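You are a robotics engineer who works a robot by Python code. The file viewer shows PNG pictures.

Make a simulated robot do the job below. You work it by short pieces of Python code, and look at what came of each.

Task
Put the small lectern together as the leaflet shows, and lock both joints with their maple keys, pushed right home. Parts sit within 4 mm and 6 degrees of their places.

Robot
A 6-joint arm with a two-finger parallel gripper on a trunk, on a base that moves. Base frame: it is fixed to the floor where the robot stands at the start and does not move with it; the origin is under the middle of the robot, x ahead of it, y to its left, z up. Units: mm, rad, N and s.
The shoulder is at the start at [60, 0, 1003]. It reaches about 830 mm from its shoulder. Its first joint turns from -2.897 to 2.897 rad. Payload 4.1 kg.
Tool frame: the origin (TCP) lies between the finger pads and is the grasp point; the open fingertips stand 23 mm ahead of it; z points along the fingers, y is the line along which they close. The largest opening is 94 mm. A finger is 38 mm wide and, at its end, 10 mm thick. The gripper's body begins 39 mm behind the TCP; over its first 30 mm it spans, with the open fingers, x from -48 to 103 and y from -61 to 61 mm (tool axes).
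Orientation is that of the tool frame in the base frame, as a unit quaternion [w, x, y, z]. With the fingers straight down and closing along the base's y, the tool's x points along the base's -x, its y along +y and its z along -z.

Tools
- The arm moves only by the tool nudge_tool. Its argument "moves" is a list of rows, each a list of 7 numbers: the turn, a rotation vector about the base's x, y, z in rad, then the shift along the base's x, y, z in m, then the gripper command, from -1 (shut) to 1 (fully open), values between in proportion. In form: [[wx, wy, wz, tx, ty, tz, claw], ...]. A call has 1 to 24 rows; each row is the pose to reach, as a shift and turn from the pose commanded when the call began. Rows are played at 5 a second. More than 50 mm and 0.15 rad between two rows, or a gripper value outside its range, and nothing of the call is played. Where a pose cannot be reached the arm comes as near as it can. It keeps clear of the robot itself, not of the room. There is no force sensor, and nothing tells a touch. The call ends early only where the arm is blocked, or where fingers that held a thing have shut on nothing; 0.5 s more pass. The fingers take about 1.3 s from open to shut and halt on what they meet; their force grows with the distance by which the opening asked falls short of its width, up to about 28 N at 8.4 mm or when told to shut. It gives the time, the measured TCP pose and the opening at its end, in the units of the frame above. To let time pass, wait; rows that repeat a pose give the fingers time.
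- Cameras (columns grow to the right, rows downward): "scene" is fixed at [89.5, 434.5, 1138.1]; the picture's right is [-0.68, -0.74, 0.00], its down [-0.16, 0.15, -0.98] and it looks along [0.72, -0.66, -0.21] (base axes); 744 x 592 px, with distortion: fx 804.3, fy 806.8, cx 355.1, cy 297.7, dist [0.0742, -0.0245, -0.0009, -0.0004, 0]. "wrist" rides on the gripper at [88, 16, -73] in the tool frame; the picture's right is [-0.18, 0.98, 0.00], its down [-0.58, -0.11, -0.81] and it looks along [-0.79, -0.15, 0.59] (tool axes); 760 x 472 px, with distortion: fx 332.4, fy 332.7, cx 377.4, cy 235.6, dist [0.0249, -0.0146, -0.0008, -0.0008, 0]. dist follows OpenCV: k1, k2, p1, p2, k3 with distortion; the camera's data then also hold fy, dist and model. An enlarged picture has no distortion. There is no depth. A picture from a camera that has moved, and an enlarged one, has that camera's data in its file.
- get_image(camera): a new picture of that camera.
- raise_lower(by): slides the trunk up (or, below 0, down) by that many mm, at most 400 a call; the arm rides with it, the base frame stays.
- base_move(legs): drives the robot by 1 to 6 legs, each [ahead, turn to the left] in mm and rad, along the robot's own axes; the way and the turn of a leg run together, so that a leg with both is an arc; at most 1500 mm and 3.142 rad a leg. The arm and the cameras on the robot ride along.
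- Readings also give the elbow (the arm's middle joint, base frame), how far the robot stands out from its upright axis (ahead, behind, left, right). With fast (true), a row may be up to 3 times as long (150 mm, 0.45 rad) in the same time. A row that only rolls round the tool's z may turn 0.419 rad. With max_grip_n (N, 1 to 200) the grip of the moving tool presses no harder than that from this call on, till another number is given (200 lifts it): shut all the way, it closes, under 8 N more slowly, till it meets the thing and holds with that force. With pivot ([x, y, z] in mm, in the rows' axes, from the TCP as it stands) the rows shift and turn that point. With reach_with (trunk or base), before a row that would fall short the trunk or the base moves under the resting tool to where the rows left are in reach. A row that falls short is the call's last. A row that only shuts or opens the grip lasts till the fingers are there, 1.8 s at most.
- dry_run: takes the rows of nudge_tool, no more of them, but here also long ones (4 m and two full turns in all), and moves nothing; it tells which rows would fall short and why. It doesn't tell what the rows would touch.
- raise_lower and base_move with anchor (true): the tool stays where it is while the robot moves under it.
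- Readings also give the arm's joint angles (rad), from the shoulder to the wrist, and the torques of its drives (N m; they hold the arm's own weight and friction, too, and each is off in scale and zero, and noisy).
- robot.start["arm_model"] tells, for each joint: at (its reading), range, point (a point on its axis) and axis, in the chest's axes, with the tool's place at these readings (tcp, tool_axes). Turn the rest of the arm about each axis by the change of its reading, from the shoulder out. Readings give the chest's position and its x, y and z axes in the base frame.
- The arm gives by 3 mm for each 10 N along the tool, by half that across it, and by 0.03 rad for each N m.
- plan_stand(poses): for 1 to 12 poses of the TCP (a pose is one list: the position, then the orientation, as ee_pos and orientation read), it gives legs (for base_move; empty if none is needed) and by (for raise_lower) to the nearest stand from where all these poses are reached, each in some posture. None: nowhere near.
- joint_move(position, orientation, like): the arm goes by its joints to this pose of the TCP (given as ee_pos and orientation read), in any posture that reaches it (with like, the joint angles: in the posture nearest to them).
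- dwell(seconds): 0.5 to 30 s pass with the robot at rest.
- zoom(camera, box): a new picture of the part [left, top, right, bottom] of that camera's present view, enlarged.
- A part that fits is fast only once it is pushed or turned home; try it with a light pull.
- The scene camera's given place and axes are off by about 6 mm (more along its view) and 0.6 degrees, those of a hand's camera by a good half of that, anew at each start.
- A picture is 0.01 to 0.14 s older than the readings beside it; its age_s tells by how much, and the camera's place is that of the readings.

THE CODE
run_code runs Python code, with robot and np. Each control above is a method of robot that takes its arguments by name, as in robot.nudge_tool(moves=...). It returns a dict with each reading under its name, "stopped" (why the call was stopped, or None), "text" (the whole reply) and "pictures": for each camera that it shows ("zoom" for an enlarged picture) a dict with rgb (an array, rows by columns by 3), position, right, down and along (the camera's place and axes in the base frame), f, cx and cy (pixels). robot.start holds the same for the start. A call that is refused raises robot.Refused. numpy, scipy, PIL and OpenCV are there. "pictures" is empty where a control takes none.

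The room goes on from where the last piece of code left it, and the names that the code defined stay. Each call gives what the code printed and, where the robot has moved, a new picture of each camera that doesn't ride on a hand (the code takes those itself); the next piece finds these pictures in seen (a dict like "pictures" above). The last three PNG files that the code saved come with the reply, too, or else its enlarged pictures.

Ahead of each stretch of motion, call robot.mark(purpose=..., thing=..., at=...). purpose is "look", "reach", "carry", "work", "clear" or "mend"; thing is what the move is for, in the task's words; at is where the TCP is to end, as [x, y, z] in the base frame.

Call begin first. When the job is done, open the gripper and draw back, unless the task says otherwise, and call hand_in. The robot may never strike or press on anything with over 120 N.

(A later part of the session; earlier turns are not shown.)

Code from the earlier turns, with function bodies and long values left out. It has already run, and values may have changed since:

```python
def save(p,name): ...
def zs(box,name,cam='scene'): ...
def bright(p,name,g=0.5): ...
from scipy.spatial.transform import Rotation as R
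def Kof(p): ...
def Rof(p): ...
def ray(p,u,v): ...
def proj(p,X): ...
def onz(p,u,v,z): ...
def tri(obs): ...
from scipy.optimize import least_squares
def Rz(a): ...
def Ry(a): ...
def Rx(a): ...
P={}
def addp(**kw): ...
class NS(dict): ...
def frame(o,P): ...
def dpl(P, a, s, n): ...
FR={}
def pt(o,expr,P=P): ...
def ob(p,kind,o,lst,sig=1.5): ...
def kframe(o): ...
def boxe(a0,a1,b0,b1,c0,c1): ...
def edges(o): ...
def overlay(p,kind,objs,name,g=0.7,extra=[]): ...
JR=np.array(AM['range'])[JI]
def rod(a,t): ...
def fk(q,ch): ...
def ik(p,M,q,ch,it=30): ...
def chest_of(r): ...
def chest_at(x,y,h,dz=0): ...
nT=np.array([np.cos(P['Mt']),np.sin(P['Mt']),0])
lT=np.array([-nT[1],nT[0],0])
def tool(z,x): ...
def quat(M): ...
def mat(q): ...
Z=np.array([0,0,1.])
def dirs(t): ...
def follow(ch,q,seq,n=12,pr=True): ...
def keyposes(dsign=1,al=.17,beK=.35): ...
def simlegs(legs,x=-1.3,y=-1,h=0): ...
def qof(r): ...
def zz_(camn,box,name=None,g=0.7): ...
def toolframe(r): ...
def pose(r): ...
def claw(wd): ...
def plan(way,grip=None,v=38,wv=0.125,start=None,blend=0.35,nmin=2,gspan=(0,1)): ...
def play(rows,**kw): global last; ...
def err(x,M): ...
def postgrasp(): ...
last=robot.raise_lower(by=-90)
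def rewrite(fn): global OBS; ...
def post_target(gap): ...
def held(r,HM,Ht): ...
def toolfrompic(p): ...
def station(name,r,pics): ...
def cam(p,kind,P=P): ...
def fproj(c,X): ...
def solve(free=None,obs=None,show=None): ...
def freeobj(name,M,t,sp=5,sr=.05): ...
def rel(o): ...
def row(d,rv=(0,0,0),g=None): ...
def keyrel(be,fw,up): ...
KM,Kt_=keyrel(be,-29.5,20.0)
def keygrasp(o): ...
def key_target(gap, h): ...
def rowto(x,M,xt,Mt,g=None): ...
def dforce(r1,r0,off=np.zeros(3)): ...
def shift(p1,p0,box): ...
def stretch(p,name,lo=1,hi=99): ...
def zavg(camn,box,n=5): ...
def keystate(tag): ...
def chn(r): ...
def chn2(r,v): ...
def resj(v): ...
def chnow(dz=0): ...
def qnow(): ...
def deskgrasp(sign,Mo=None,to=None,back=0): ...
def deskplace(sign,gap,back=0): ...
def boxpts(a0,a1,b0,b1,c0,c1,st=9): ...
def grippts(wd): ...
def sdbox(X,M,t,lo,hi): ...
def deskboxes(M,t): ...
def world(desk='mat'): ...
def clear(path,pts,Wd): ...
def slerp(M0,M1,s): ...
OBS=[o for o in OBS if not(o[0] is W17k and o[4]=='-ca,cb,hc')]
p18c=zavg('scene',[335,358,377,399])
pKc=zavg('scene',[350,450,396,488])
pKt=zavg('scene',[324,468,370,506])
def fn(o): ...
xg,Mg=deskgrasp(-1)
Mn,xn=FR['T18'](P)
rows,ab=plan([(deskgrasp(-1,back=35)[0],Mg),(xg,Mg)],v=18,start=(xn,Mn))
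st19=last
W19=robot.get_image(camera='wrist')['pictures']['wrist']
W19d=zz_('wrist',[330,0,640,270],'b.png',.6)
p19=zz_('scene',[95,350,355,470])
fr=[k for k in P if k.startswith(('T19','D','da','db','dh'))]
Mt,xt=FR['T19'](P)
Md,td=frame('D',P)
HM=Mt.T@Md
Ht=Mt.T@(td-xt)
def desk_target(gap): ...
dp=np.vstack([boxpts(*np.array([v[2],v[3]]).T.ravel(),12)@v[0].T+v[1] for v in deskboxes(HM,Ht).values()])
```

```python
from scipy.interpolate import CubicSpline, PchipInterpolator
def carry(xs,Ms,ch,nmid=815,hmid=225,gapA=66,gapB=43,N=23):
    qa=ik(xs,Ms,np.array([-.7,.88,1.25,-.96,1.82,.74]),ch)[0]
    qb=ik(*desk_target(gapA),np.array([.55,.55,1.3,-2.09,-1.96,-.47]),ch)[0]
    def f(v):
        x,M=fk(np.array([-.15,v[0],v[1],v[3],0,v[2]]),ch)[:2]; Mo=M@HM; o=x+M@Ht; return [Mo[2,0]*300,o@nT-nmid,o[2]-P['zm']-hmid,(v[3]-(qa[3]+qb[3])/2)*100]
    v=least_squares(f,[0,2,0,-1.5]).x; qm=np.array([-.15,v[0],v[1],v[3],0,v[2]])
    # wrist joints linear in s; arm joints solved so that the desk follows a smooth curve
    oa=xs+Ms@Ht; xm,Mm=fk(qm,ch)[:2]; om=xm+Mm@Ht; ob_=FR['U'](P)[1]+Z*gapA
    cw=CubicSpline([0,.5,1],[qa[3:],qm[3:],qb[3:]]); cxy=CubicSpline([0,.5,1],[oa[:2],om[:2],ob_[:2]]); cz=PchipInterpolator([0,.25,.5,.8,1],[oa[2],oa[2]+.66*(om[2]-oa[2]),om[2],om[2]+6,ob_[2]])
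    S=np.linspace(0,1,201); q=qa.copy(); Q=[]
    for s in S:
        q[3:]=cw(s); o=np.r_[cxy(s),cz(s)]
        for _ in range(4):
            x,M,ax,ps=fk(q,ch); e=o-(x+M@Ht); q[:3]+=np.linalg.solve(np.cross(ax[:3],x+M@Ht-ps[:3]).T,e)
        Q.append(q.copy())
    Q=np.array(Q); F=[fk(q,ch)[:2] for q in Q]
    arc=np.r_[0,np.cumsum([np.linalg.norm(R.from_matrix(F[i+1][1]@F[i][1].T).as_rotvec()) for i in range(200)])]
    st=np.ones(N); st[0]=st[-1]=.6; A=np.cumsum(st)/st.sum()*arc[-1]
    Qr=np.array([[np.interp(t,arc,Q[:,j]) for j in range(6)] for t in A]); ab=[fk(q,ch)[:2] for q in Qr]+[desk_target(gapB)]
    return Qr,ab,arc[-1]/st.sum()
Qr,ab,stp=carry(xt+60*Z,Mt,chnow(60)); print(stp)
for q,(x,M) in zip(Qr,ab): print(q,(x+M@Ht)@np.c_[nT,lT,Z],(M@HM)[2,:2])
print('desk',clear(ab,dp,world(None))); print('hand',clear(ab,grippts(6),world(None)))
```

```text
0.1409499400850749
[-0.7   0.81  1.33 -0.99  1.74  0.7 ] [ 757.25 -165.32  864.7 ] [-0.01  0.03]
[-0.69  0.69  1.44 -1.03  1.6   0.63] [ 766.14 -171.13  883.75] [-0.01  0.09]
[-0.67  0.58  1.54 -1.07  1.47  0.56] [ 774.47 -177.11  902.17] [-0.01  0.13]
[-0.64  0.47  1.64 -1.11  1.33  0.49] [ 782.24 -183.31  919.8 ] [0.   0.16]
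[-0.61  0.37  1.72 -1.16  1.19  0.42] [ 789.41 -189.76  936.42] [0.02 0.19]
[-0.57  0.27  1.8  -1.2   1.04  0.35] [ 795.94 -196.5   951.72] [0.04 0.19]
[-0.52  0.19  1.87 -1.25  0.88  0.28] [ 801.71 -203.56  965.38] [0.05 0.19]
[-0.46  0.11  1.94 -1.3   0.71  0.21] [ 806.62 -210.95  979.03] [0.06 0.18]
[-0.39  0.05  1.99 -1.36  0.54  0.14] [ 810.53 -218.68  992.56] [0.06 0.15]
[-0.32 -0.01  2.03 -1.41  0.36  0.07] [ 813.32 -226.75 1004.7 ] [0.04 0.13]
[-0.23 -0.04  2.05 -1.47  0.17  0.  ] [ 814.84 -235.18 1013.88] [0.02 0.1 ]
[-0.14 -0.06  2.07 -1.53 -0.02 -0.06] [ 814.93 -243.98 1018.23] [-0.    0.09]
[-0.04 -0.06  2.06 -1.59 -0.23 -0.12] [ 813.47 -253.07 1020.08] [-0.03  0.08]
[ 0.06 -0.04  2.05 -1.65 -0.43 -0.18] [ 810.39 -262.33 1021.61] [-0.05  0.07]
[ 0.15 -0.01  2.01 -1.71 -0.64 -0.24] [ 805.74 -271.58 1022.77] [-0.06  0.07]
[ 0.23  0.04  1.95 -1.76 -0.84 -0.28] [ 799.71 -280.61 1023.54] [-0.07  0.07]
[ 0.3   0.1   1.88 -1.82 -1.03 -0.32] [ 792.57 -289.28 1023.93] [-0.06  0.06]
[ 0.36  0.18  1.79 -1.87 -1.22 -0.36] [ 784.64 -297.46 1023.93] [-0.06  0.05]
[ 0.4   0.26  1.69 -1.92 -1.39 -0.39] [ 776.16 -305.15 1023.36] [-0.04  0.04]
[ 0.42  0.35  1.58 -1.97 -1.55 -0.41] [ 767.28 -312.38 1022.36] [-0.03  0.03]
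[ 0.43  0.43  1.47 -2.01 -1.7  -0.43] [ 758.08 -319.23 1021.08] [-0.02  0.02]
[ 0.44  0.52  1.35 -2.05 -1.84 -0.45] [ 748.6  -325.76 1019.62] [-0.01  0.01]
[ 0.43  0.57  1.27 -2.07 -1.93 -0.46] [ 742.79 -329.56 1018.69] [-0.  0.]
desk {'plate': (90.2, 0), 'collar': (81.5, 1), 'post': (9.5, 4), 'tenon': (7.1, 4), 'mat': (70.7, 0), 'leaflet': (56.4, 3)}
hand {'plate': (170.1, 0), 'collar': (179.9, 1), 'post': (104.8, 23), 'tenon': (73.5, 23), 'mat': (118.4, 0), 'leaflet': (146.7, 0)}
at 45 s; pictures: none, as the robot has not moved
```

```python
import inspect
def carry(xs,Ms,ch,nmid=810,hmid=225,gapA=64,gapB=44,N=23,w0=.6):
    qa=ik(xs,Ms,np.array([-.7,.88,1.25,-.96,1.82,.74]),ch)[0]
    qb=ik(*desk_target(gapA),np.array([.55,.55,1.3,-2.09,-1.96,-.47]),ch)[0]
    def f(v):
        x,M=fk(np.array([-.15,v[0],v[1],v[3],0,v[2]]),ch)[:2]; Mo=M@HM; o=x+M@Ht; return [Mo[2,0]*300,o@nT-nmid,o[2]-P['zm']-hmid,(v[3]-(qa[3]+qb[3])/2)*100]
    v=least_squares(f,[0,2,0,-1.5]).x; qm=np.array([-.15,v[0],v[1],v[3],0,v[2]])
    oa=xs+Ms@Ht; xm,Mm=fk(qm,ch)[:2]; om=xm+Mm@Ht; ob_=FR['U'](P)[1]+Z*gapA
    cw=CubicSpline([0,.5,1],[qa[3:],qm[3:],qb[3:]]); cxy=CubicSpline([0,.5,1],[oa[:2],om[:2],ob_[:2]]); cz=PchipInterpolator([0,.12,.28,.5,.8,1],[oa[2],oa[2]+.64*(om[2]-oa[2]),om[2]-4,om[2],om[2]+3,ob_[2]])
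    S=np.linspace(0,1,201); q=qa.copy(); Q=[]
    for s in S:
        q[3:]=cw(s); o=np.r_[cxy(s),cz(s)]
        for _ in range(4):
            x,M,ax,ps=fk(q,ch); e=o-(x+M@Ht); q[:3]+=np.linalg.solve(np.cross(ax[:3],x+M@Ht-ps[:3]).T,e)
        Q.append(q.copy())
    Q=np.array(Q); F=[fk(q,ch)[:2] for q in Q]
    arc=np.r_[0,np.cumsum([np.linalg.norm(R.from_matrix(F[i+1][1]@F[i][1].T).as_rotvec()) for i in range(200)])]
    st=np.ones(N); st[0]=w0; st[-1]=1.15-w0; A=np.cumsum(st)/st.sum()*arc[-1]
    Qr=np.array([[np.interp(t,arc,Q[:,j]) for j in range(6)] for t in A]); ab=[fk(q,ch)[:2] for q in Qr]+[desk_target(gapB)]
    return Qr,ab,arc[-1]/st.sum()
Qr,ab,stp=carry(xt+80*Z,Mt,chnow(80)); print(stp); print('desk',clear(ab,dp,world(None)))
robot.mark(purpose='carry',thing='lectern desk',at=desk_target(0)[0].tolist())
last=robot.raise_lower(by=80); print(last['text']); st20=last
W20d=zz_('wrist',[330,0,640,270],'b.png',.6); station('T20',st20,[W20d])
```

```text
0.14163206947952353
desk {'plate': (108.9, 0), 'collar': (102.3, 0), 'post': (42.9, 3), 'tenon': (10.7, 23), 'mat': (99.2, 0), 'leaflet': (83.6, 3)}
t: 46.5
ee_pos: [755.5, 36.1, 950.5]
orientation: [0.076, -0.109, 0.812, -0.568]
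grip_width: 5.9
joint angles: [-0.709, 0.881, 0.0, 1.257, -0.956, 1.812, 0.747]
joint torques: [-1.64, -20.4, 0.99, -7.76, -0.9, 1.37, -0.06]
elbow: [505.1, -28.6, 1163.8]
trunk travel left (down, up): [-423.0, 167.0]
robot x, y, heading: [270.6, -232.3, 0.118]
stands out: [557.0, 257.0, 422.0, 268.0]
chest position: [269.1, -229.1, 993.2]
chest axes: [[0.9925, 0.1223, -0.0001], [-0.1223, 0.9925, -0.0002], [0.0001, 0.0002, 1.0]]
at 47 s; pictures: scene, b.png
```

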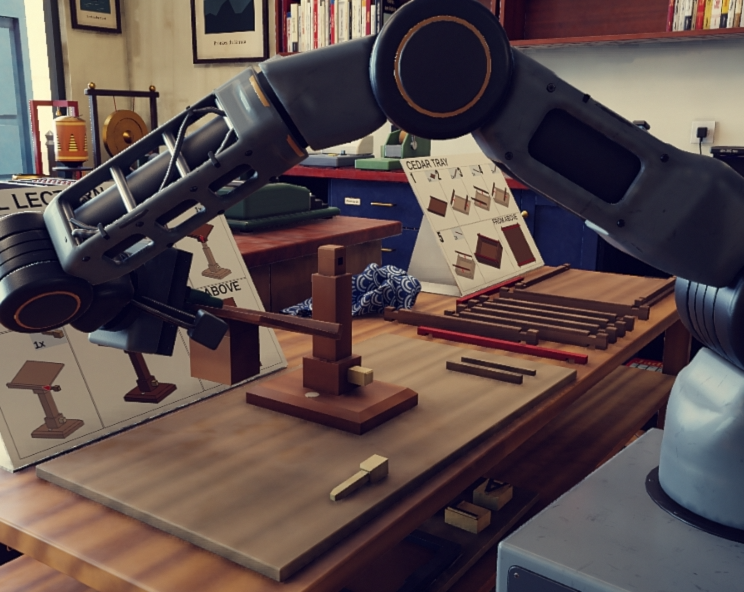

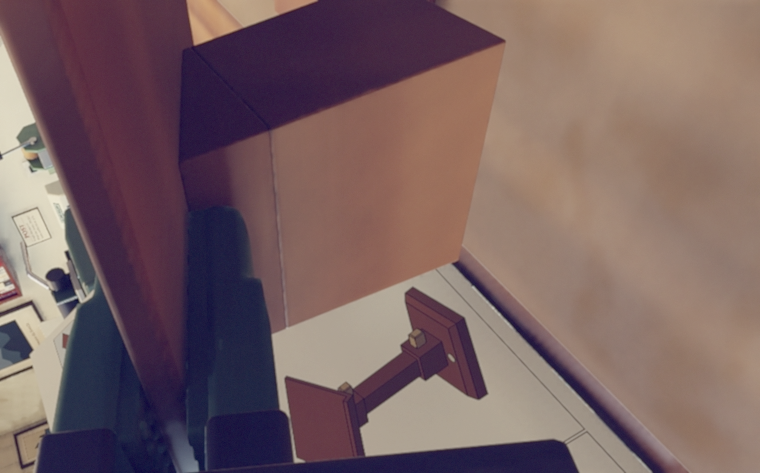

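```python
xs,Ms=deskgrasp(-1); xs=xs+80*Z
print(FR['T20'](P)[1]-xs)
for w0 in (.3,.45,.6,.75,.85):
    Qr,ab,stp=carry(xs,Ms,chnow(),w0=w0); rows=[rowto(x,M,xs,Ms) for x,M in ab]
    d=np.diff(np.vstack([xs]+[x for x,M in ab]),axis=0)
    print(w0,Qr[9:14,4],np.linalg.norm(d,axis=1).max(),robot.dry_run(moves=rows)['text'])
```

```text
[-1.07 -0.49 -2.48]
0.3 [ 0.42  0.23  0.04 -0.16 -0.37] 37.00592318946685 every row is in reach
0.45 [ 0.39  0.2   0.01 -0.19 -0.4 ] 36.47541163531523 every row is in reach
0.6 [ 0.36  0.17 -0.02 -0.22 -0.43] 35.90308486001406 every row is in reach
0.75 [ 0.33  0.14 -0.05 -0.26 -0.46] 35.287989328035636 every row is in reach
0.85 [ 0.32  0.12 -0.07 -0.28 -0.48] 34.85443494628661 every row is in reach
at 47 s; pictures: scene
```

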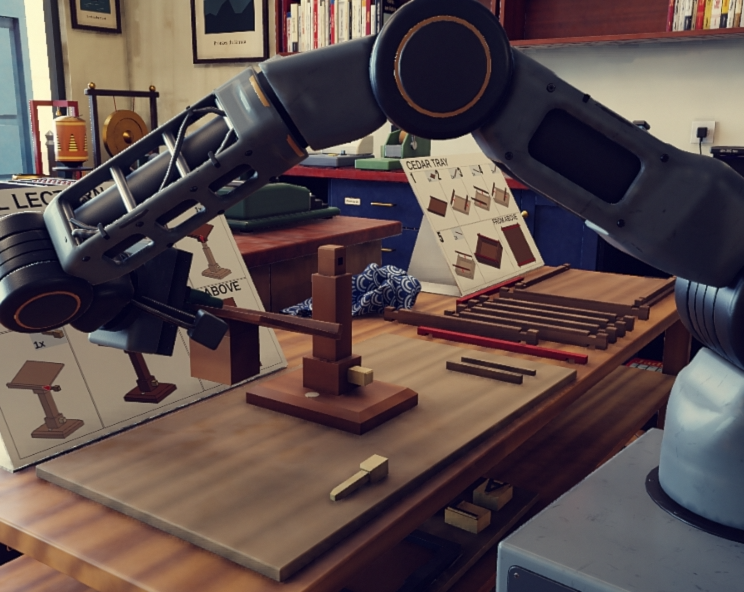

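```python
xs=xs-Z*1
Qr,ab,stp=carry(xs,Ms,chnow(),w0=.75); rows=[rowto(x,M,xs,Ms) for x,M in ab]
play(rows); err(*ab[-1]); st21=last
W21=robot.get_image(camera='wrist')['pictures']['wrist']; W21d=zz_('wrist',[330,0,640,270]); station('T21',st21,[W21,W21d]); bright(W21,'a.png',.7)
print(shift(W21d,W20d,(440,20,540,100)),shift(W21d,W20d,(230,90,320,170)))
p21=zz_('scene',[270,180,394,290],'b.png',.6)
bright(W21d,'c.png',.6)
```

```text
24 rows; stopped: None | t 51.8 pos [801.8, -222.4, 1077.0] q [-0.567, 0.818, 0.082, -0.057] w 5.9 
  J [0.433, 0.595, 0.0, 1.358, -2.115, -1.868, -0.56] tau [-1.57, -17.77, 0.73, -8.19, 1.37, -0.62, 0.04] chest [269.0, -229.2, 993.2]
  off by [-1.39 -0.55 -0.87] rot [-0.0103, 0.0002, 0.0003]
[20.   20.   -0.39] [-40.   -40.     0.33]
at 52 s; pictures: scene, a.png, b.png, c.png
```

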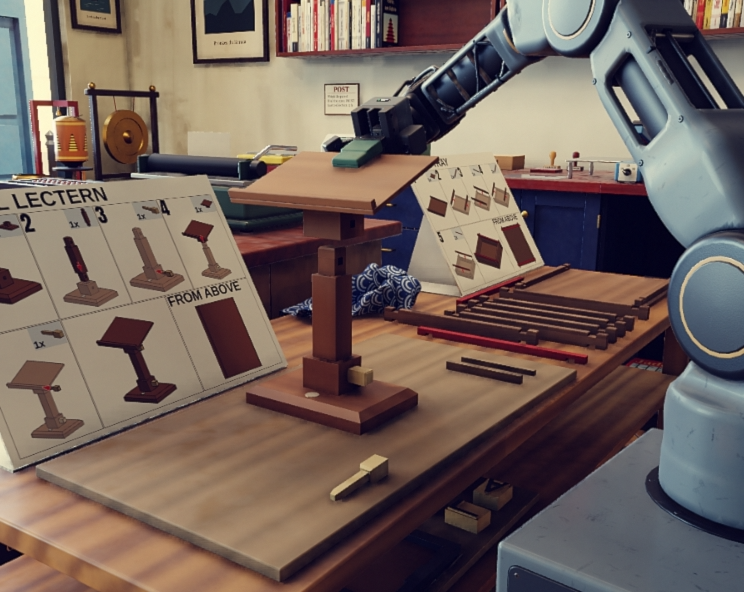

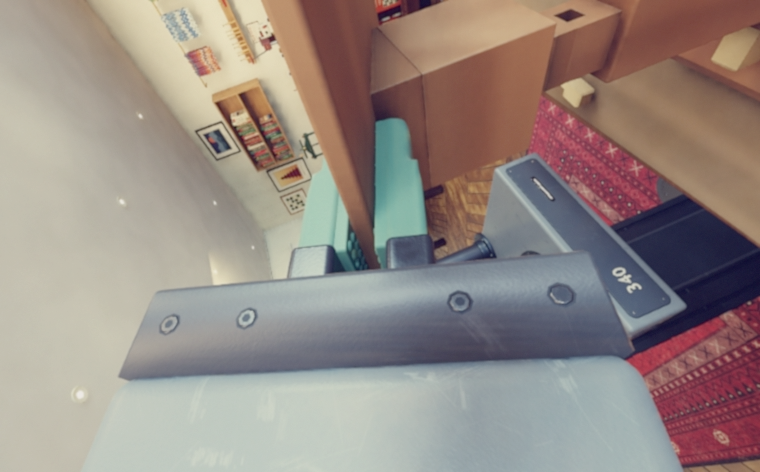

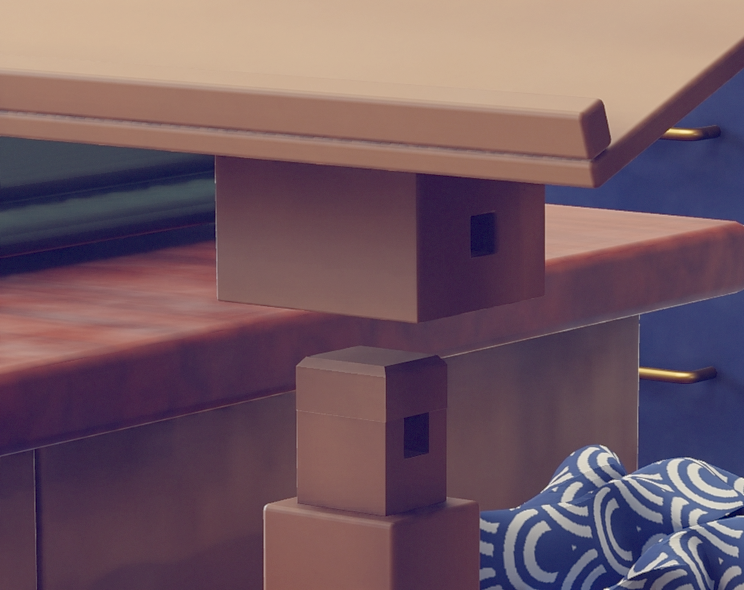

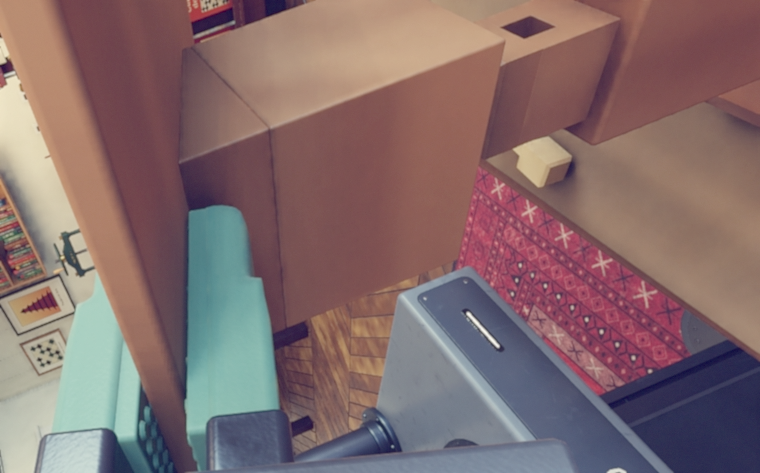

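```python
for i in range(6): addp(**{f'H_{i}':(0,.5 if i<3 else .003)})
def heldfr(stn,HM,Ht,n):
    def f(P):
        M,x=FR[stn](P); return M@R.from_rotvec([P[n+'_3'],P[n+'_4'],P[n+'_5']]).as_matrix()@HM, x+M@(Ht+[P[n+'_0'],P[n+'_1'],P[n+'_2']])
    return f
FR['D21']=heldfr('T21',HM.copy(),Ht.copy(),'H'); addp(dhh=(16,1),dhb=(0,.3),ut=(0,.01),uz=(0,.3))
FR['U']=lambda P:(Rz(P['Ct']+P['ut']),frame('C',P)[1]+Rz(P['Ct'])@[P['ua'],P['ub'],P['hc']+2*P['bl']+P['uz']])
ob(W21d,'w','D21',[('-da,db,0',505,40),('da,db,0',458,261),('-da,db,dh',271,129),('da,db,dh',287,327),('-da,-db,dh',193,46),('(-da,db,0),(-da,-db,0)',432,0)])
ob(p21,'s','D21',[('-da,-db,0',217,300),('da,-db,0',416,323),('da,db,0',545,295),('da,dhb-hs,dhh+hs',470,216),('da,dhb+hs,dhh+hs',495,212),('da,dhb+hs,dhh-hs',495,253),('da,dhb-hs,dhh-hs',470,258),('dpl(dW,-dLo,-dt)',594,188),('dpl(dW,-dLo,-dt),dpl(0,-dLo,-dt)',0,137)])
ob(p21,'s','U',[('tw,th,0',298,503),('-tw,th,0',385,516),('-tw,-th,0',446,501),('tw,th,tl-tch',296,366),('-tw,th,tl-tch',385,376),('-tw,-th,tl-tch',447,364)])
ob(W21d,'w','U',[('tw,-th,0',621,19),('-tw,-th,0',583,121),('tw,-phs,ph+phs',526,38),('tw,phs,ph+phs',501,27),('tw,phs,ph-phs',530,15),('tw,-phs,ph-phs',555,26),('(-tw,-th,0),(-tw,-th,9)',484,159)])
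fr=[k for k in P if k.startswith(('T21','H_','u','dhh','dhb'))]
solve(show=['T21','H_','u','dh','C'])
Mu,tu=FR['U'](P); Md,td=FR['D21'](P); print('offset',Mu.T@(td-tu),'rot',np.round(R.from_matrix(Mu.T@Md@Rz(np.pi)).as_rotvec(),4).tolist())
```

```text
dh=49.71±0.2; Cx=792.8±0.3; Cy=-174.8±0.2; Ct=0.1976±0.002; ua=-0.2473±0.4; ub=-0.07103±0.4; T21_0=0.2431±0.5; T21_1=-0.6506±0.4; T21_2=0.8492±0.5; T21_3=-0.0007798±0.002; T21_4=-7.187e-05±0.002; T21_5=-8.251e-05±0.002; H_0=0.3332±0.3; H_1=-0.3018±0.2; H_2=-0.1453±0.4; H_3=-0.000928±0.003; H_4=7.918e-06±0.002; H_5=0.0005143±0.002; dhh=15.84±0.2; dhb=-0.0135±0.2; ut=-0.002844±0.007; uz=0.5357±0.3
rms 0.579898888595259
  big s B ca,-cb,hc (184, 52) [-3.52 -1.4 ]
offset [-1.01 -2.3  44.14] rot [-0.0113, 0.0032, 0.0017]
at 52 s; pictures: none, as the robot has not moved
```

```python
Mt,xt=FR['T21'](P); HM=Mt.T@Md; Ht=Mt.T@(td-xt); P['ut']=0
play([rowto(*desk_target(g),xt,Mt) for g in (42,38,35,32,29,25,20)]); err(*desk_target(20)); st22=last
F=dforce(last,st21,Ht); print(F)
p22=zz_('scene',[270,180,394,290],'b.png',.6); print(shift(p22,p21,(245,480,310,560)))
if np.linalg.norm(pose(last)[0]-desk_target(20)[0])<3 and abs(F[2])<3:
    play([row(-Z*d) for d in (5,11,16,20,21.5)]); err(*desk_target(0)); st23=last; print(dforce(last,st21,Ht))
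p23=zz_('scene',[270,225,394,325],'b.png',.6); W23d=zz_('wrist',[330,0,640,270],'c.png',.6)
```

```text
7 rows; stopped: None | t 53.4 pos [802.4, -220.4, 1052.4] q [-0.573, 0.813, 0.083, -0.056] w 5.9 
  J [0.431, 0.625, 0.0, 1.396, -2.117, -1.838, -0.618] tau [-1.81, -17.96, 1.03, -8.35, 1.41, -0.8, 0.01] chest [269.2, -229.3, 993.2]
  off by [ 0.34  0.72 -1.05] rot [0.0045, -0.0007, 0.0002]
[-0.32  0.31  0.5 ]
[-0.32  0.05  0.94]
5 rows; stopped: None | t 54.7 pos [803.1, -221.0, 1033.0] q [-0.574, 0.813, 0.081, -0.056] w 5.9 
  J [0.431, 0.654, 0.0, 1.41, -2.126, -1.819, -0.656] tau [-1.44, -15.66, 1.06, -6.64, 0.79, -0.05, -0.07] chest [268.8, -229.3, 993.3]
  off by [ 1.04  0.12 -0.45] rot [0.0059, 0.0018, -0.0031]
[ 0.33  0.63 -4.63]
at 55 s; pictures: scene, b.png, c.png
```

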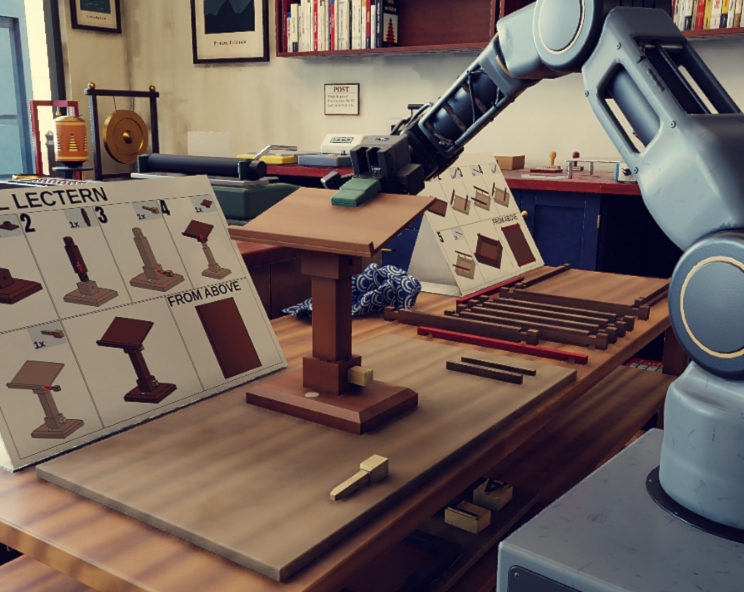

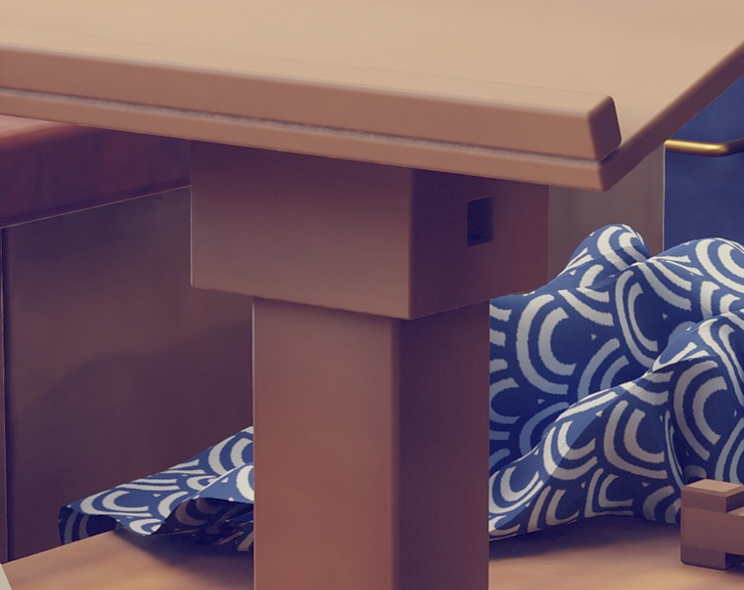

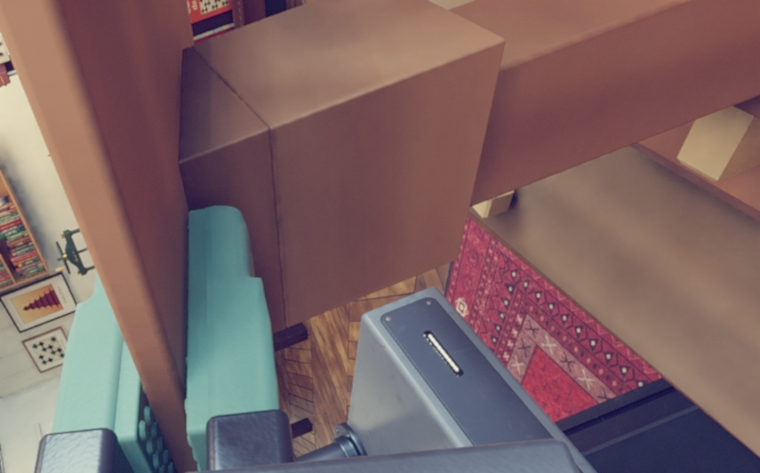

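```python
c=cam(p23,'s'); print('collar corner expected',fproj(c,pt('U','-da,db,0')),'seen (411,320)')
cw=cam(W21,'w'); Mt,xt=FR['T21'](P)
for uv in [(155,291),(590,253),(120,379),(632,352)]:
    o,r_=ray(cw,*uv); o=Mt.T@(o-xt); r_=Mt.T@r_; print(uv,o+r_*(-39-o[2])/r_[2], o+r_*(24-o[0])/r_[0])
def cyl(c,ax,r,h0,h1,n=16):
    u=np.cross(ax,[.3,.5,.8]);u/=np.linalg.norm(u);v=np.cross(ax,u); t=np.linspace(0,2*np.pi,n+1)
    return [[c+ax*h+r*(np.cos(k)*u+np.sin(k)*v) for k in t] for h in np.linspace(h0,h1,4)]
x,M,ax,ps=fk(qnow(),chnow()); ex=[]
for rings in (cyl(ps[4],ax[4],36,-42,42),cyl(ps[4],ax[5],38,30,90)):
    for rg in (rings[0],rings[-1]): ex+=list(zip(rg[:-1],rg[1:]))
ex+=[(x+M@a_,x+M@b_) for a_,b_ in boxe(-48,30,-54,54,-85,-39)]
pA2=zz_('scene',[310,40,520,210],'b.png',.5); overlay(pA2,'s',[],'a.png',.5,extra=ex)
```

```text
collar corner expected [411.58 321.59] seen (411,320)
(155, 291) [ 25.91 -47.51 -39.  ] [ 24.   -49.57 -37.86]
(590, 253) [ 24.81  47.88 -39.  ] [ 24.    48.28 -38.53]
(120, 379) [ -46.09 -122.88  -39.  ] [ 24.   -48.64 -58.04]
(632, 352) [-44.45  81.47 -39.  ] [ 24.    47.94 -57.82]
at 55 s; pictures: b.png, a.png
```

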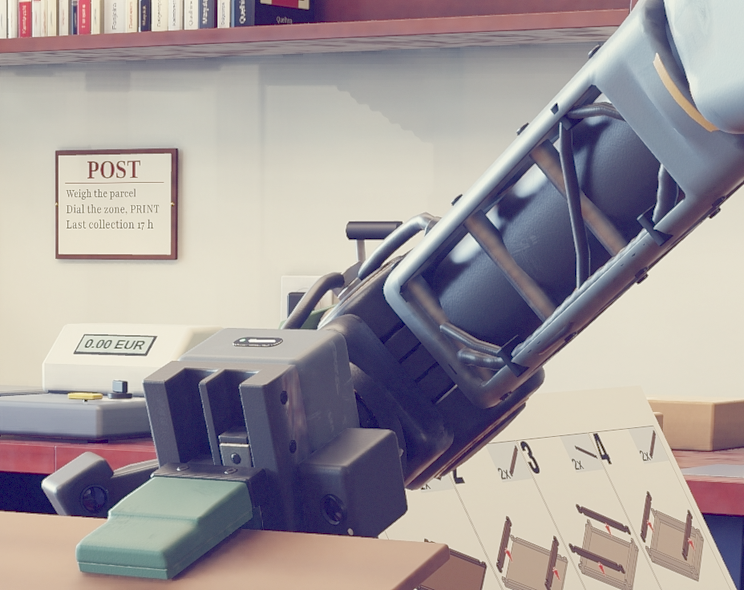

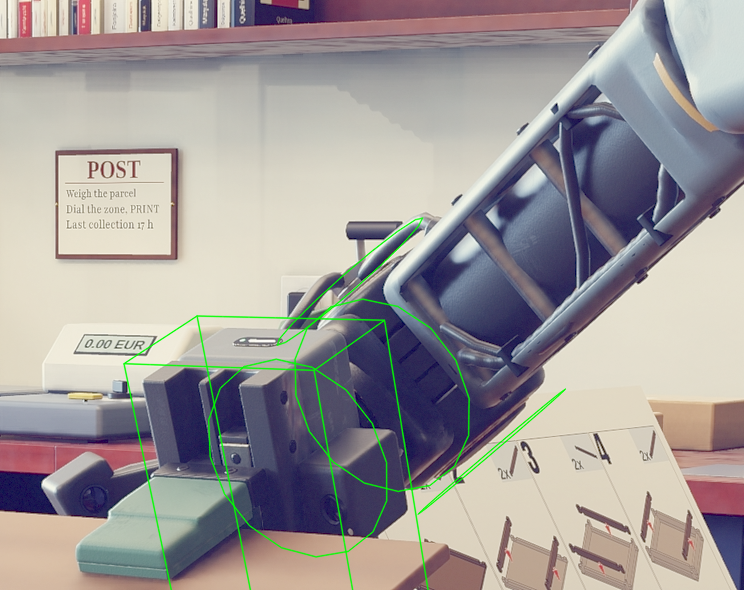

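```python
def grippts(wd):
    h=wd/2; return np.vstack([boxpts(-19,19,h,h+10,5,23,5),boxpts(-19,19,-h-10,-h,5,23,5),boxpts(-19,19,h,h+14,-39,5,5),boxpts(-19,19,-h-14,-h,-39,5,5),boxpts(-27,27,-50,50,-95,-39),boxpts(-48,-27,-18,18,-85,-45),boxpts(68,108,-4,36,-97,-57),boxpts(30,88,0,20,-110,-75)])
def armpts(q,ch):
    x,M,ax,ps=fk(q,ch); return np.vstack([np.array(c_).reshape(-1,3) for c_ in (cyl(ps[4],ax[4],35,-39,39),cyl(ps[4],ax[5],38,25,90),cyl(ps[4],ax[3],38,-150,-30))])
def evalpath(ab,q,ch,wd,Wd,extra=None,pr=True):
    out={};mm=9
    gp=grippts(wd) if extra is None else np.vstack([grippts(wd),extra])
    for i,(x,M) in enumerate(ab):
        q,e=ik(x,M,q,ch); X=np.vstack([gp@M.T+x,armpts(q,ch)]); m=min((q-JR[:,0]).min(),(JR[:,1]-q).min()); mm=min(mm,m)
        ds={k:sdbox(X,*v) for k,v in Wd.items()}; k=min((k for k in ds if k!='mat'),key=ds.get)
        if pr: print(i,x@np.c_[nT,lT,Z],q,f'm {m:.2f} {k} {ds[k]:.0f} mat {ds["mat"]:.0f}')
    return q
Wd=world('on'); Wd['key1']=(*FR['L1'](P),[-28,-8,-8],[0,8,8])
def setkey(be):
    global KM,Kt_
    fw=-(19*np.cos(be)+23*np.sin(be))-2.8; rf=fw-19*np.cos(be)+23*np.sin(be); up=-8-.087*(-rf-3)+2.2+19*np.sin(be)+23*np.cos(be)
    KM,Kt_=keyrel(be,fw,up)
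def key2_target(gap,HM,Ht):
    Mu,tu=FR['U'](P); Mo=Mu@Rx(np.pi/2); co=tu+Mu@[-P['da']-gap,0,P['dhh']]; M=Mo@HM.T; return co-M@Ht,M
for be in (.12,.2,.27,.35):
    setkey(be); hm=KM.T; ht=-KM.T@Kt_
    for dz in (0,100):
        print('be',be,'dz',dz); xg,Mg=keygrasp('K')
        evalpath([(xg,Mg),(xg+35*Z,Mg)],np.array([-.2,.3,2.3,-2.7,-.5,1.3]),chnow(dz),36,Wd)
        evalpath([key2_target(55,hm,ht),key2_target(0,hm,ht)],np.array([.6,.5,1.9,-2,-1.8,2.2]),chnow(dz),16,Wd)
```

```text
be 0.12 dz 0
0 [ 586.42 -201.55  818.88] [-0.32  0.31  2.35 -3.07 -0.47  1.8 ] m -0.21 dledge 26 mat 2
1 [ 586.42 -201.55  853.88] [-0.32  0.21  2.34 -3.08 -0.58  1.81] m -0.22 dledge 29 mat 37
0 [ 635.76 -344.42  968.48] [ 0.54  0.58  2.   -2.   -1.83  2.08] m 0.18 dplate 15 mat 126
1 [ 690.76 -344.52  968.48] [ 0.47  0.68  1.81 -1.91 -1.82  2.18] m 0.18 dcollar 3 mat 125
be 0.12 dz 100
0 [ 586.42 -201.55  818.88] [-0.32  0.65  2.3  -2.97 -0.18  1.69] m -0.11 dledge 26 mat 2
1 [ 586.42 -201.55  853.88] [-0.32  0.53  2.33 -3.03 -0.27  1.75] m -0.16 dledge 29 mat 37
0 [ 635.76 -344.42  968.48] [ 0.54  0.85  1.93 -2.04 -1.74  1.89] m 0.27 dplate 15 mat 126
1 [ 690.76 -344.52  968.48] [ 0.47  0.93  1.74 -1.95 -1.76  2.01] m 0.25 dcollar 3 mat 126
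be 0.2 dz 0
0 [ 586.35 -203.01  820.26] [-0.27  0.31  2.37 -2.89 -0.46  1.59] m -0.03 dplate 24 mat 2
1 [ 586.35 -203.01  855.26] [-0.27  0.2   2.36 -2.94 -0.57  1.64] m -0.07 dledge 26 mat 37
0 [ 634.18 -345.66  968.48] [ 0.56  0.55  2.05 -1.95 -1.79  2.07] m 0.22 dplate 16 mat 126
1 [ 689.18 -345.77  968.48] [ 0.48  0.65  1.87 -1.87 -1.78  2.17] m 0.23 dcollar 3 mat 125
be 0.2 dz 100
0 [ 586.35 -203.01  820.26] [-0.27  0.64  2.31 -2.52 -0.19  1.2 ] m 0.25 dledge 34 mat 2
1 [ 586.35 -203.01  855.26] [-0.27  0.52  2.34 -2.72 -0.27  1.4 ] m 0.14 dledge 32 mat 37
0 [ 634.18 -345.66  968.48] [ 0.56  0.84  1.98 -1.98 -1.71  1.87] m 0.30 dplate 16 mat 126
1 [ 689.18 -345.77  968.48] [ 0.48  0.9   1.8  -1.9  -1.72  1.99] m 0.29 dcollar 3 mat 126
be 0.27 dz 0
0 [ 586.29 -204.17  821.34] [-0.23  0.3   2.38 -2.73 -0.46  1.4 ] m 0.13 dplate 28 mat 2
1 [ 586.29 -204.17  856.34] [-0.23  0.19  2.37 -2.8  -0.57  1.49] m 0.06 dledge 28 mat 37
0 [ 632.92 -346.63  968.48] [ 0.57  0.53  2.09 -1.9  -1.75  2.06] m 0.25 dplate 16 mat 126
1 [ 687.92 -346.74  968.48] [ 0.5   0.62  1.92 -1.82 -1.74  2.15] m 0.27 dcollar 3 mat 125
be 0.27 dz 100
0 [ 586.29 -204.17  821.34] [-0.23  0.64  2.32 -2.22 -0.23  0.86] m 0.24 dledge 26 mat 2
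1 [ 586.29 -204.17  856.34] [-0.23  0.52  2.35 -2.47 -0.29  1.12] m 0.21 dledge 28 mat 37
0 [ 632.92 -346.63  968.48] [ 0.57  0.82  2.02 -1.93 -1.68  1.85] m 0.33 dplate 16 mat 126
1 [ 687.92 -346.74  968.48] [ 0.5   0.88  1.85 -1.85 -1.69  1.96] m 0.32 dcollar 3 mat 126
be 0.35 dz 0
0 [ 586.24 -205.37  822.41] [-0.18  0.3   2.39 -2.56 -0.48  1.2 ] m 0.18 dledge 23 mat 2
1 [ 586.24 -205.37  857.41] [-0.18  0.19  2.38 -2.66 -0.58  1.31] m 0.19 dledge 23 mat 37
0 [ 631.63 -347.6   968.48] [ 0.59  0.51  2.15 -1.85 -1.72  2.04] m 0.29 dplate 18 mat 126
1 [ 686.63 -347.7   968.48] [ 0.51  0.59  1.97 -1.77 -1.7   2.13] m 0.31 dcollar 3 mat 125
be 0.35 dz 100
0 [ 586.24 -205.37  822.41] [-0.18  0.65  2.33 -2.   -0.29  0.6 ] m 0.24 dplate 8 mat 2
1 [ 586.24 -205.37  857.41] [-0.18  0.52  2.36 -2.25 -0.34  0.86] m 0.20 dledge 23 mat 37
0 [ 631.63 -347.6   968.48] [ 0.59  0.8   2.07 -1.88 -1.65  1.82] m 0.35 dplate 18 mat 126
1 [ 686.63 -347.7   968.48] [ 0.51  0.86  1.9  -1.79 -1.66  1.94] m 0.35 dcollar 3 mat 126
at 55 s; pictures: none, as the robot has not moved
```

```python
setkey(.3); ch=chnow()
def optpath(qa,qb,wd,Wd,extra=None,cl=24,jm=.09,n=16,ends=(None,None)):
    gp=grippts(wd)[::2] if extra is None else np.vstack([grippts(wd)[::2],extra])
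    S=np.linspace(0,1,n+1)
    def curve(v,S):
        c1=qa+(qb-qa)/3+v[:6]; c2=qa+2*(qb-qa)/3+v[6:]; S=S[:,None]; return (1-S)**3*qa+3*S*(1-S)**2*c1+3*S*S*(1-S)*c2+S**3*qb
    def res(v):
        Q=curve(v,S); out=list(v*1.0); F=[fk(q,ch)[:2] for q in Q]
        for i in range(n): out+=list((F[i+1][0]-F[i][0])/60)+list(R.from_matrix(F[i+1][1]@F[i][1].T).as_rotvec()*3)
        for q,(x,M) in list(zip(Q,F))[1:-1]:
            X=np.vstack([gp@M.T+x,armpts(q,ch)]); out.append(max(0,cl-min(sdbox(X,*w_) for w_ in Wd.values()))/2)
            out+=list(np.maximum(0,jm-np.minimum(q-JR[:,0],JR[:,1]-q))*60); out.append(max(0,.4-abs(q[4]))*20)
        return np.array(out)
    v=least_squares(res,np.zeros(12),max_nfev=40).x
    return curve(v,np.linspace(0,1,121))
def resample(poses,v=36,wv=.135):
    d=[max(np.linalg.norm(b_[0]-a_[0])/v,np.linalg.norm(R.from_matrix(b_[1]@a_[1].T).as_rotvec())/wv,1e-6) for a_,b_ in zip(poses[:-1],poses[1:])]; cum=np.r_[0,np.cumsum(d)]
    n=int(np.ceil(cum[-1]+1)); st=np.ones(n); st[0]=st[-1]=.5; out=[]
    for s in np.cumsum(st)/st.sum()*cum[-1]:
        i=min(np.searchsorted(cum,s)-1,len(d)-1); f=(s-cum[i])/d[i]; out.append((poses[i][0]+f*(poses[i+1][0]-poses[i][0]),slerp(poses[i][1],poses[i+1][1],f)))
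    return out
x0,M0=desk_target(0); xo=x0-52*M0[:,2]
qa=ik(xo,M0,qnow(),ch)[0]; xg,Mg=keygrasp('K'); xp=xg+32*Z
qb=ik(xp,Mg,np.array([-.2,.3,2.3,-2.7,-.5,1.3]),ch)[0]
Q=optpath(qa,qb,32,Wd)
ab=resample([(x0,M0)]+[fk(q,ch)[:2] for q in Q])
evalpath(ab,qnow(),ch,32,Wd)
rows=[rowto(x,M,x0,M0,claw(32)) for x,M in ab]; print(robot.dry_run(moves=rows)['text'])
```

```text
0 [ 742.33 -392.32 1039.47] [ 0.46  0.67  1.36 -2.14 -1.86 -0.64] m 0.15 dplate 13 mat 213
1 [ 742.46 -423.93 1050.73] [ 0.51  0.72  1.24 -2.15 -1.93 -0.6 ] m 0.08 dplate 15 mat 224
2 [ 746.33 -401.   1035.59] [ 0.46  0.72  1.27 -2.19 -1.9  -0.5 ] m 0.11 dplate 3 mat 208
3 [ 748.59 -377.86 1019.83] [ 0.41  0.71  1.31 -2.23 -1.85 -0.4 ] m 0.15 dplate -3 mat 190
4 [ 748.9  -355.07 1003.59] [ 0.36  0.7   1.36 -2.26 -1.79 -0.29] m 0.22 dcollar -10 mat 168
5 [ 746.98 -333.28  987.09] [ 0.31  0.68  1.42 -2.29 -1.72 -0.19] m 0.29 dcollar -19 mat 146
6 [ 742.71 -313.13  970.6 ] [ 0.27  0.66  1.49 -2.31 -1.63 -0.08] m 0.38 dcollar -17 mat 127
7 [ 736.06 -295.11  954.39] [ 0.24  0.63  1.57 -2.32 -1.54  0.02] m 0.47 dcollar -21 mat 111
8 [ 727.12 -279.48  938.66] [ 0.2   0.59  1.66 -2.34 -1.43  0.13] m 0.53 post -14 mat 97
9 [ 716.   -266.35  923.55] [ 0.17  0.55  1.75 -2.35 -1.33  0.23] m 0.52 dcollar -17 mat 86
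10 [ 702.79 -255.66  909.18] [ 0.14  0.51  1.84 -2.36 -1.22  0.33] m 0.51 dcollar -21 mat 78
11 [ 687.62 -247.25  895.63] [ 0.11  0.47  1.93 -2.37 -1.11  0.44] m 0.50 dcollar -16 mat 68
12 [ 670.56 -240.91  883.05] [ 0.08  0.42  2.03 -2.38 -1.    0.55] m 0.48 dwedge -3 mat 57
13 [ 651.73 -236.25  871.57] [ 0.05  0.38  2.12 -2.4  -0.88  0.67] m 0.44 dplate -2 mat 47
14 [ 631.32 -232.67  861.49] [ 0.01  0.33  2.22 -2.43 -0.77  0.8 ] m 0.35 dplate -1 mat 38
15 [ 609.69 -228.7   853.38] [-0.04  0.27  2.31 -2.48 -0.66  0.96] m 0.25 dplate 0 mat 31
16 [ 589.17 -218.    849.95] [-0.13  0.22  2.39 -2.61 -0.56  1.22] m 0.18 dplate 21 mat 29
17 [ 586.27 -204.64  853.77] [-0.21  0.2   2.37 -2.74 -0.56  1.41] m 0.12 dledge 27 mat 34
every row is in reach
at 55 s; pictures: scene
```

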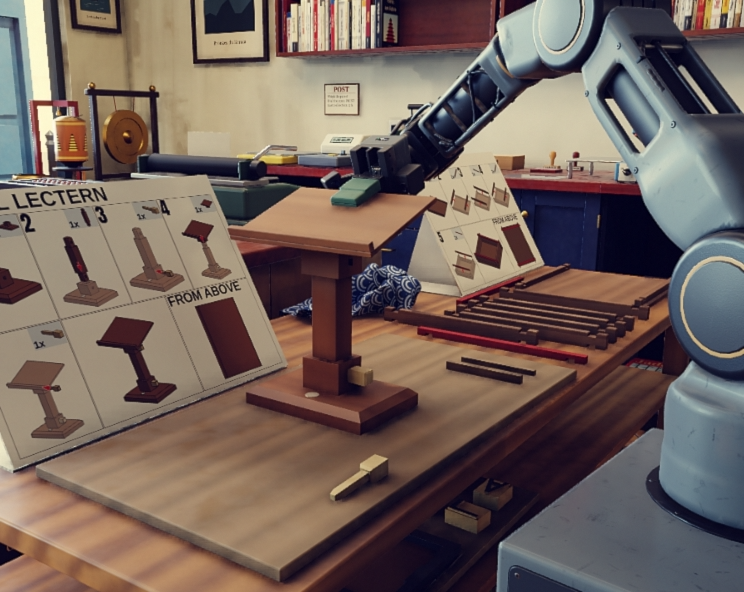

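```python
def nl(n,l,z): return nT*n+lT*l+Z*z
def optpath(qa,qb,guess,wd,Wd,extra=None,cl=24,jm=.085,n=22):
    gp=grippts(wd) if extra is None else np.vstack([grippts(wd),extra])
    S=np.linspace(0,1,n+1); k=len(guess)
    def curve(v,S): return CubicSpline(np.linspace(0,1,k+2),np.vstack([qa,v.reshape(k,6),qb]),bc_type='natural')(S)
    def res(v):
        Q=curve(v,S); out=list(np.diff(Q,2,axis=0).ravel()*12); F=[fk(q,ch)[:2] for q in Q]
        for i in range(n): out+=list((F[i+1][0]-F[i][0])/60)+list(R.from_matrix(F[i+1][1]@F[i][1].T).as_rotvec()*3)
        for q,(x,M) in list(zip(Q,F))[1:-1]:
            X=np.vstack([gp@M.T+x,armpts(q,ch)]); out.append(max(0,cl-min(sdbox(X,*w_) for w_ in Wd.values()))/4)
            out+=list(np.maximum(0,jm-np.minimum(q-JR[:,0],JR[:,1]-q))*60); out.append(max(0,.4-abs(q[4]))*20)
        return np.array(out)
    v=least_squares(res,np.ravel(guess),max_nfev=25).x
    return curve(v,np.linspace(0,1,121))
gs=[];q=qa
for xx,s in [(nl(620,-420,1020),.15),(nl(565,-350,975),.4),(nl(565,-260,910),.72)]:
    q=ik(xx,slerp(M0,Mg,s),q,ch)[0]; gs.append(q); print(q)
Wd2={k:v for k,v in Wd.items() if k not in('leaflet','tenon','dwedge')}
Q=optpath(qa,qb,gs,32,Wd2,cl=28)
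ab=resample([(x0,M0)]+[fk(q,ch)[:2] for q in Q],v=32)
evalpath(ab,qnow(),ch,32,Wd)
rows=[rowto(x,M,x0,M0,claw(32)) for x,M in ab]; print(robot.dry_run(moves=rows)['text'])
```

```text
[ 0.66  0.36  1.85 -2.32 -1.71 -0.68]
[ 0.59  0.05  2.3  -2.33 -1.3  -0.37]
[ 0.14 -0.04  2.51 -2.36 -0.74  0.4 ]
0 [ 742.33 -390.34 1038.75] [ 0.46  0.67  1.36 -2.14 -1.85 -0.64] m 0.16 dplate 13 mat 212
1 [ 742.33 -419.6  1049.36] [ 0.5   0.71  1.26 -2.15 -1.92 -0.61] m 0.09 dplate 13 mat 223
2 [ 725.37 -436.79 1057.16] [ 0.55  0.63  1.33 -2.19 -1.87 -0.57] m 0.13 dplate 25 mat 231
3 [ 703.11 -449.08 1061.89] [ 0.6   0.54  1.44 -2.23 -1.8  -0.53] m 0.21 dplate 35 mat 234
4 [ 679.93 -457.87 1063.03] [ 0.64  0.44  1.55 -2.28 -1.72 -0.49] m 0.28 dplate 40 mat 234
5 [ 657.08 -462.35 1059.55] [ 0.68  0.35  1.66 -2.32 -1.64 -0.44] m 0.37 dplate 40 mat 230
6 [ 636.04 -461.77 1050.25] [ 0.7   0.27  1.77 -2.37 -1.55 -0.38] m 0.46 dplate 34 mat 220
7 [ 618.55 -454.89 1033.45] [ 0.7   0.2   1.89 -2.42 -1.44 -0.31] m 0.45 dplate 28 mat 203
8 [ 605.72 -441.21 1009.61] [ 0.67  0.14  2.   -2.46 -1.31 -0.23] m 0.40 dplate 34 mat 179
9 [ 597.17 -423.98  985.17] [ 0.63  0.1   2.1  -2.5  -1.2  -0.15] m 0.37 dplate 32 mat 155
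10 [ 590.51 -404.27  962.02] [ 0.57  0.08  2.19 -2.52 -1.08 -0.05] m 0.34 dplate 28 mat 133
11 [ 584.33 -382.17  941.02] [ 0.5   0.06  2.27 -2.54 -0.98  0.05] m 0.29 dplate 29 mat 113
12 [ 578.02 -357.61  922.99] [ 0.41  0.04  2.35 -2.56 -0.88  0.18] m 0.22 dplate 31 mat 96
13 [ 572.06 -331.15  907.74] [ 0.31  0.02  2.41 -2.57 -0.79  0.34] m 0.15 dplate 38 mat 81
14 [ 567.85 -303.27  894.57] [ 0.2   0.02  2.46 -2.59 -0.71  0.54] m 0.11 dplate 42 mat 69
15 [ 568.33 -274.67  882.44] [ 0.08  0.05  2.47 -2.62 -0.64  0.78] m 0.10 dplate 39 mat 59
16 [ 574.63 -246.5   870.85] [-0.04  0.1   2.44 -2.66 -0.6   1.04] m 0.12 dplate 34 mat 49
17 [ 582.73 -218.67  859.5 ] [-0.16  0.17  2.4  -2.72 -0.57  1.29] m 0.15 dledge 27 mat 39
18 [ 586.27 -204.64  853.77] [-0.21  0.2   2.37 -2.74 -0.56  1.41] m 0.12 dledge 27 mat 34
every row is in reach
at 55 s; pictures: scene
```

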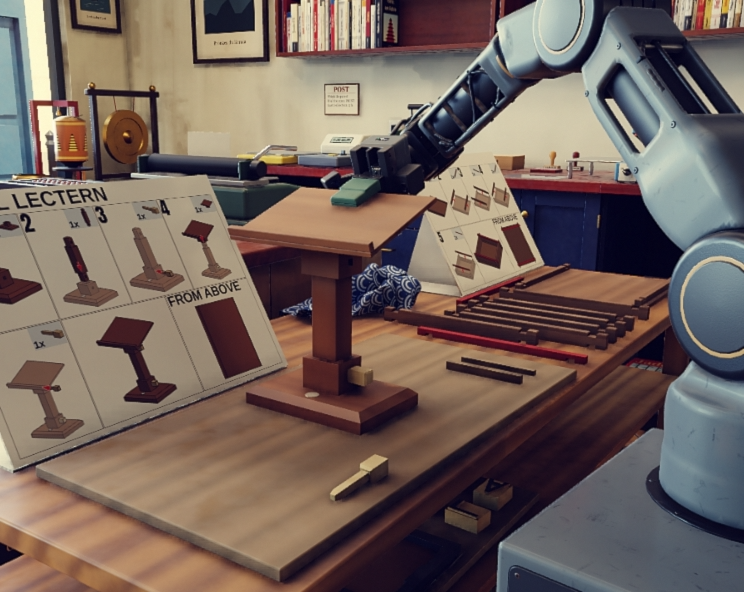

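```python
robot.mark(purpose='clear',thing='lectern desk',at=xo.tolist())
play([row([0,0,0],g=claw(32))]); st24=last
xs=x0-1.5*Z
rows=[rowto(x,M,xs,M0,claw(32)) for x,M in ab]
robot.mark(purpose='reach',thing='maple key for the upper joint',at=xg.tolist())
play(rows); err(*ab[-1]); st25=last
W25=robot.get_image(camera='wrist')['pictures']['wrist']; W25k=zz_('wrist',[290,30,490,190],'b.png',.9); station('T25',st25,[W25,W25k]); overlay(W25,'w','K','a.png',1)
p25=zz_('scene',[310,405,434,510],'c.png',.6)
```

```text
1 rows; stopped: None | t 55.7 pos [802.7, -221.2, 1031.6] q [-0.575, 0.812, 0.081, -0.056] w 31.9 
  J [0.431, 0.654, 0.0, 1.414, -2.126, -1.817, -0.66] tau [-1.53, -17.47, 0.93, -7.53, 1.01, -0.55, 0.02] chest [269.0, -229.2, 993.2]
19 rows; stopped: None | t 60.1 pos [615.2, -83.3, 852.4] q [-0.073, 0.755, -0.647, -0.077] w 31.9 
  J [-0.215, 0.202, 0.0, 2.379, -2.737, -0.548, 1.41] tau [-1.69, -9.42, 0.92, -5.69, 0.26, 0.07, 0.06] chest [268.8, -229.2, 993.2]
  off by [ 0.    1.08 -1.37] rot [0.0011, -0.0105, 0.0023]
at 60 s; pictures: scene, b.png, a.png, c.png
```

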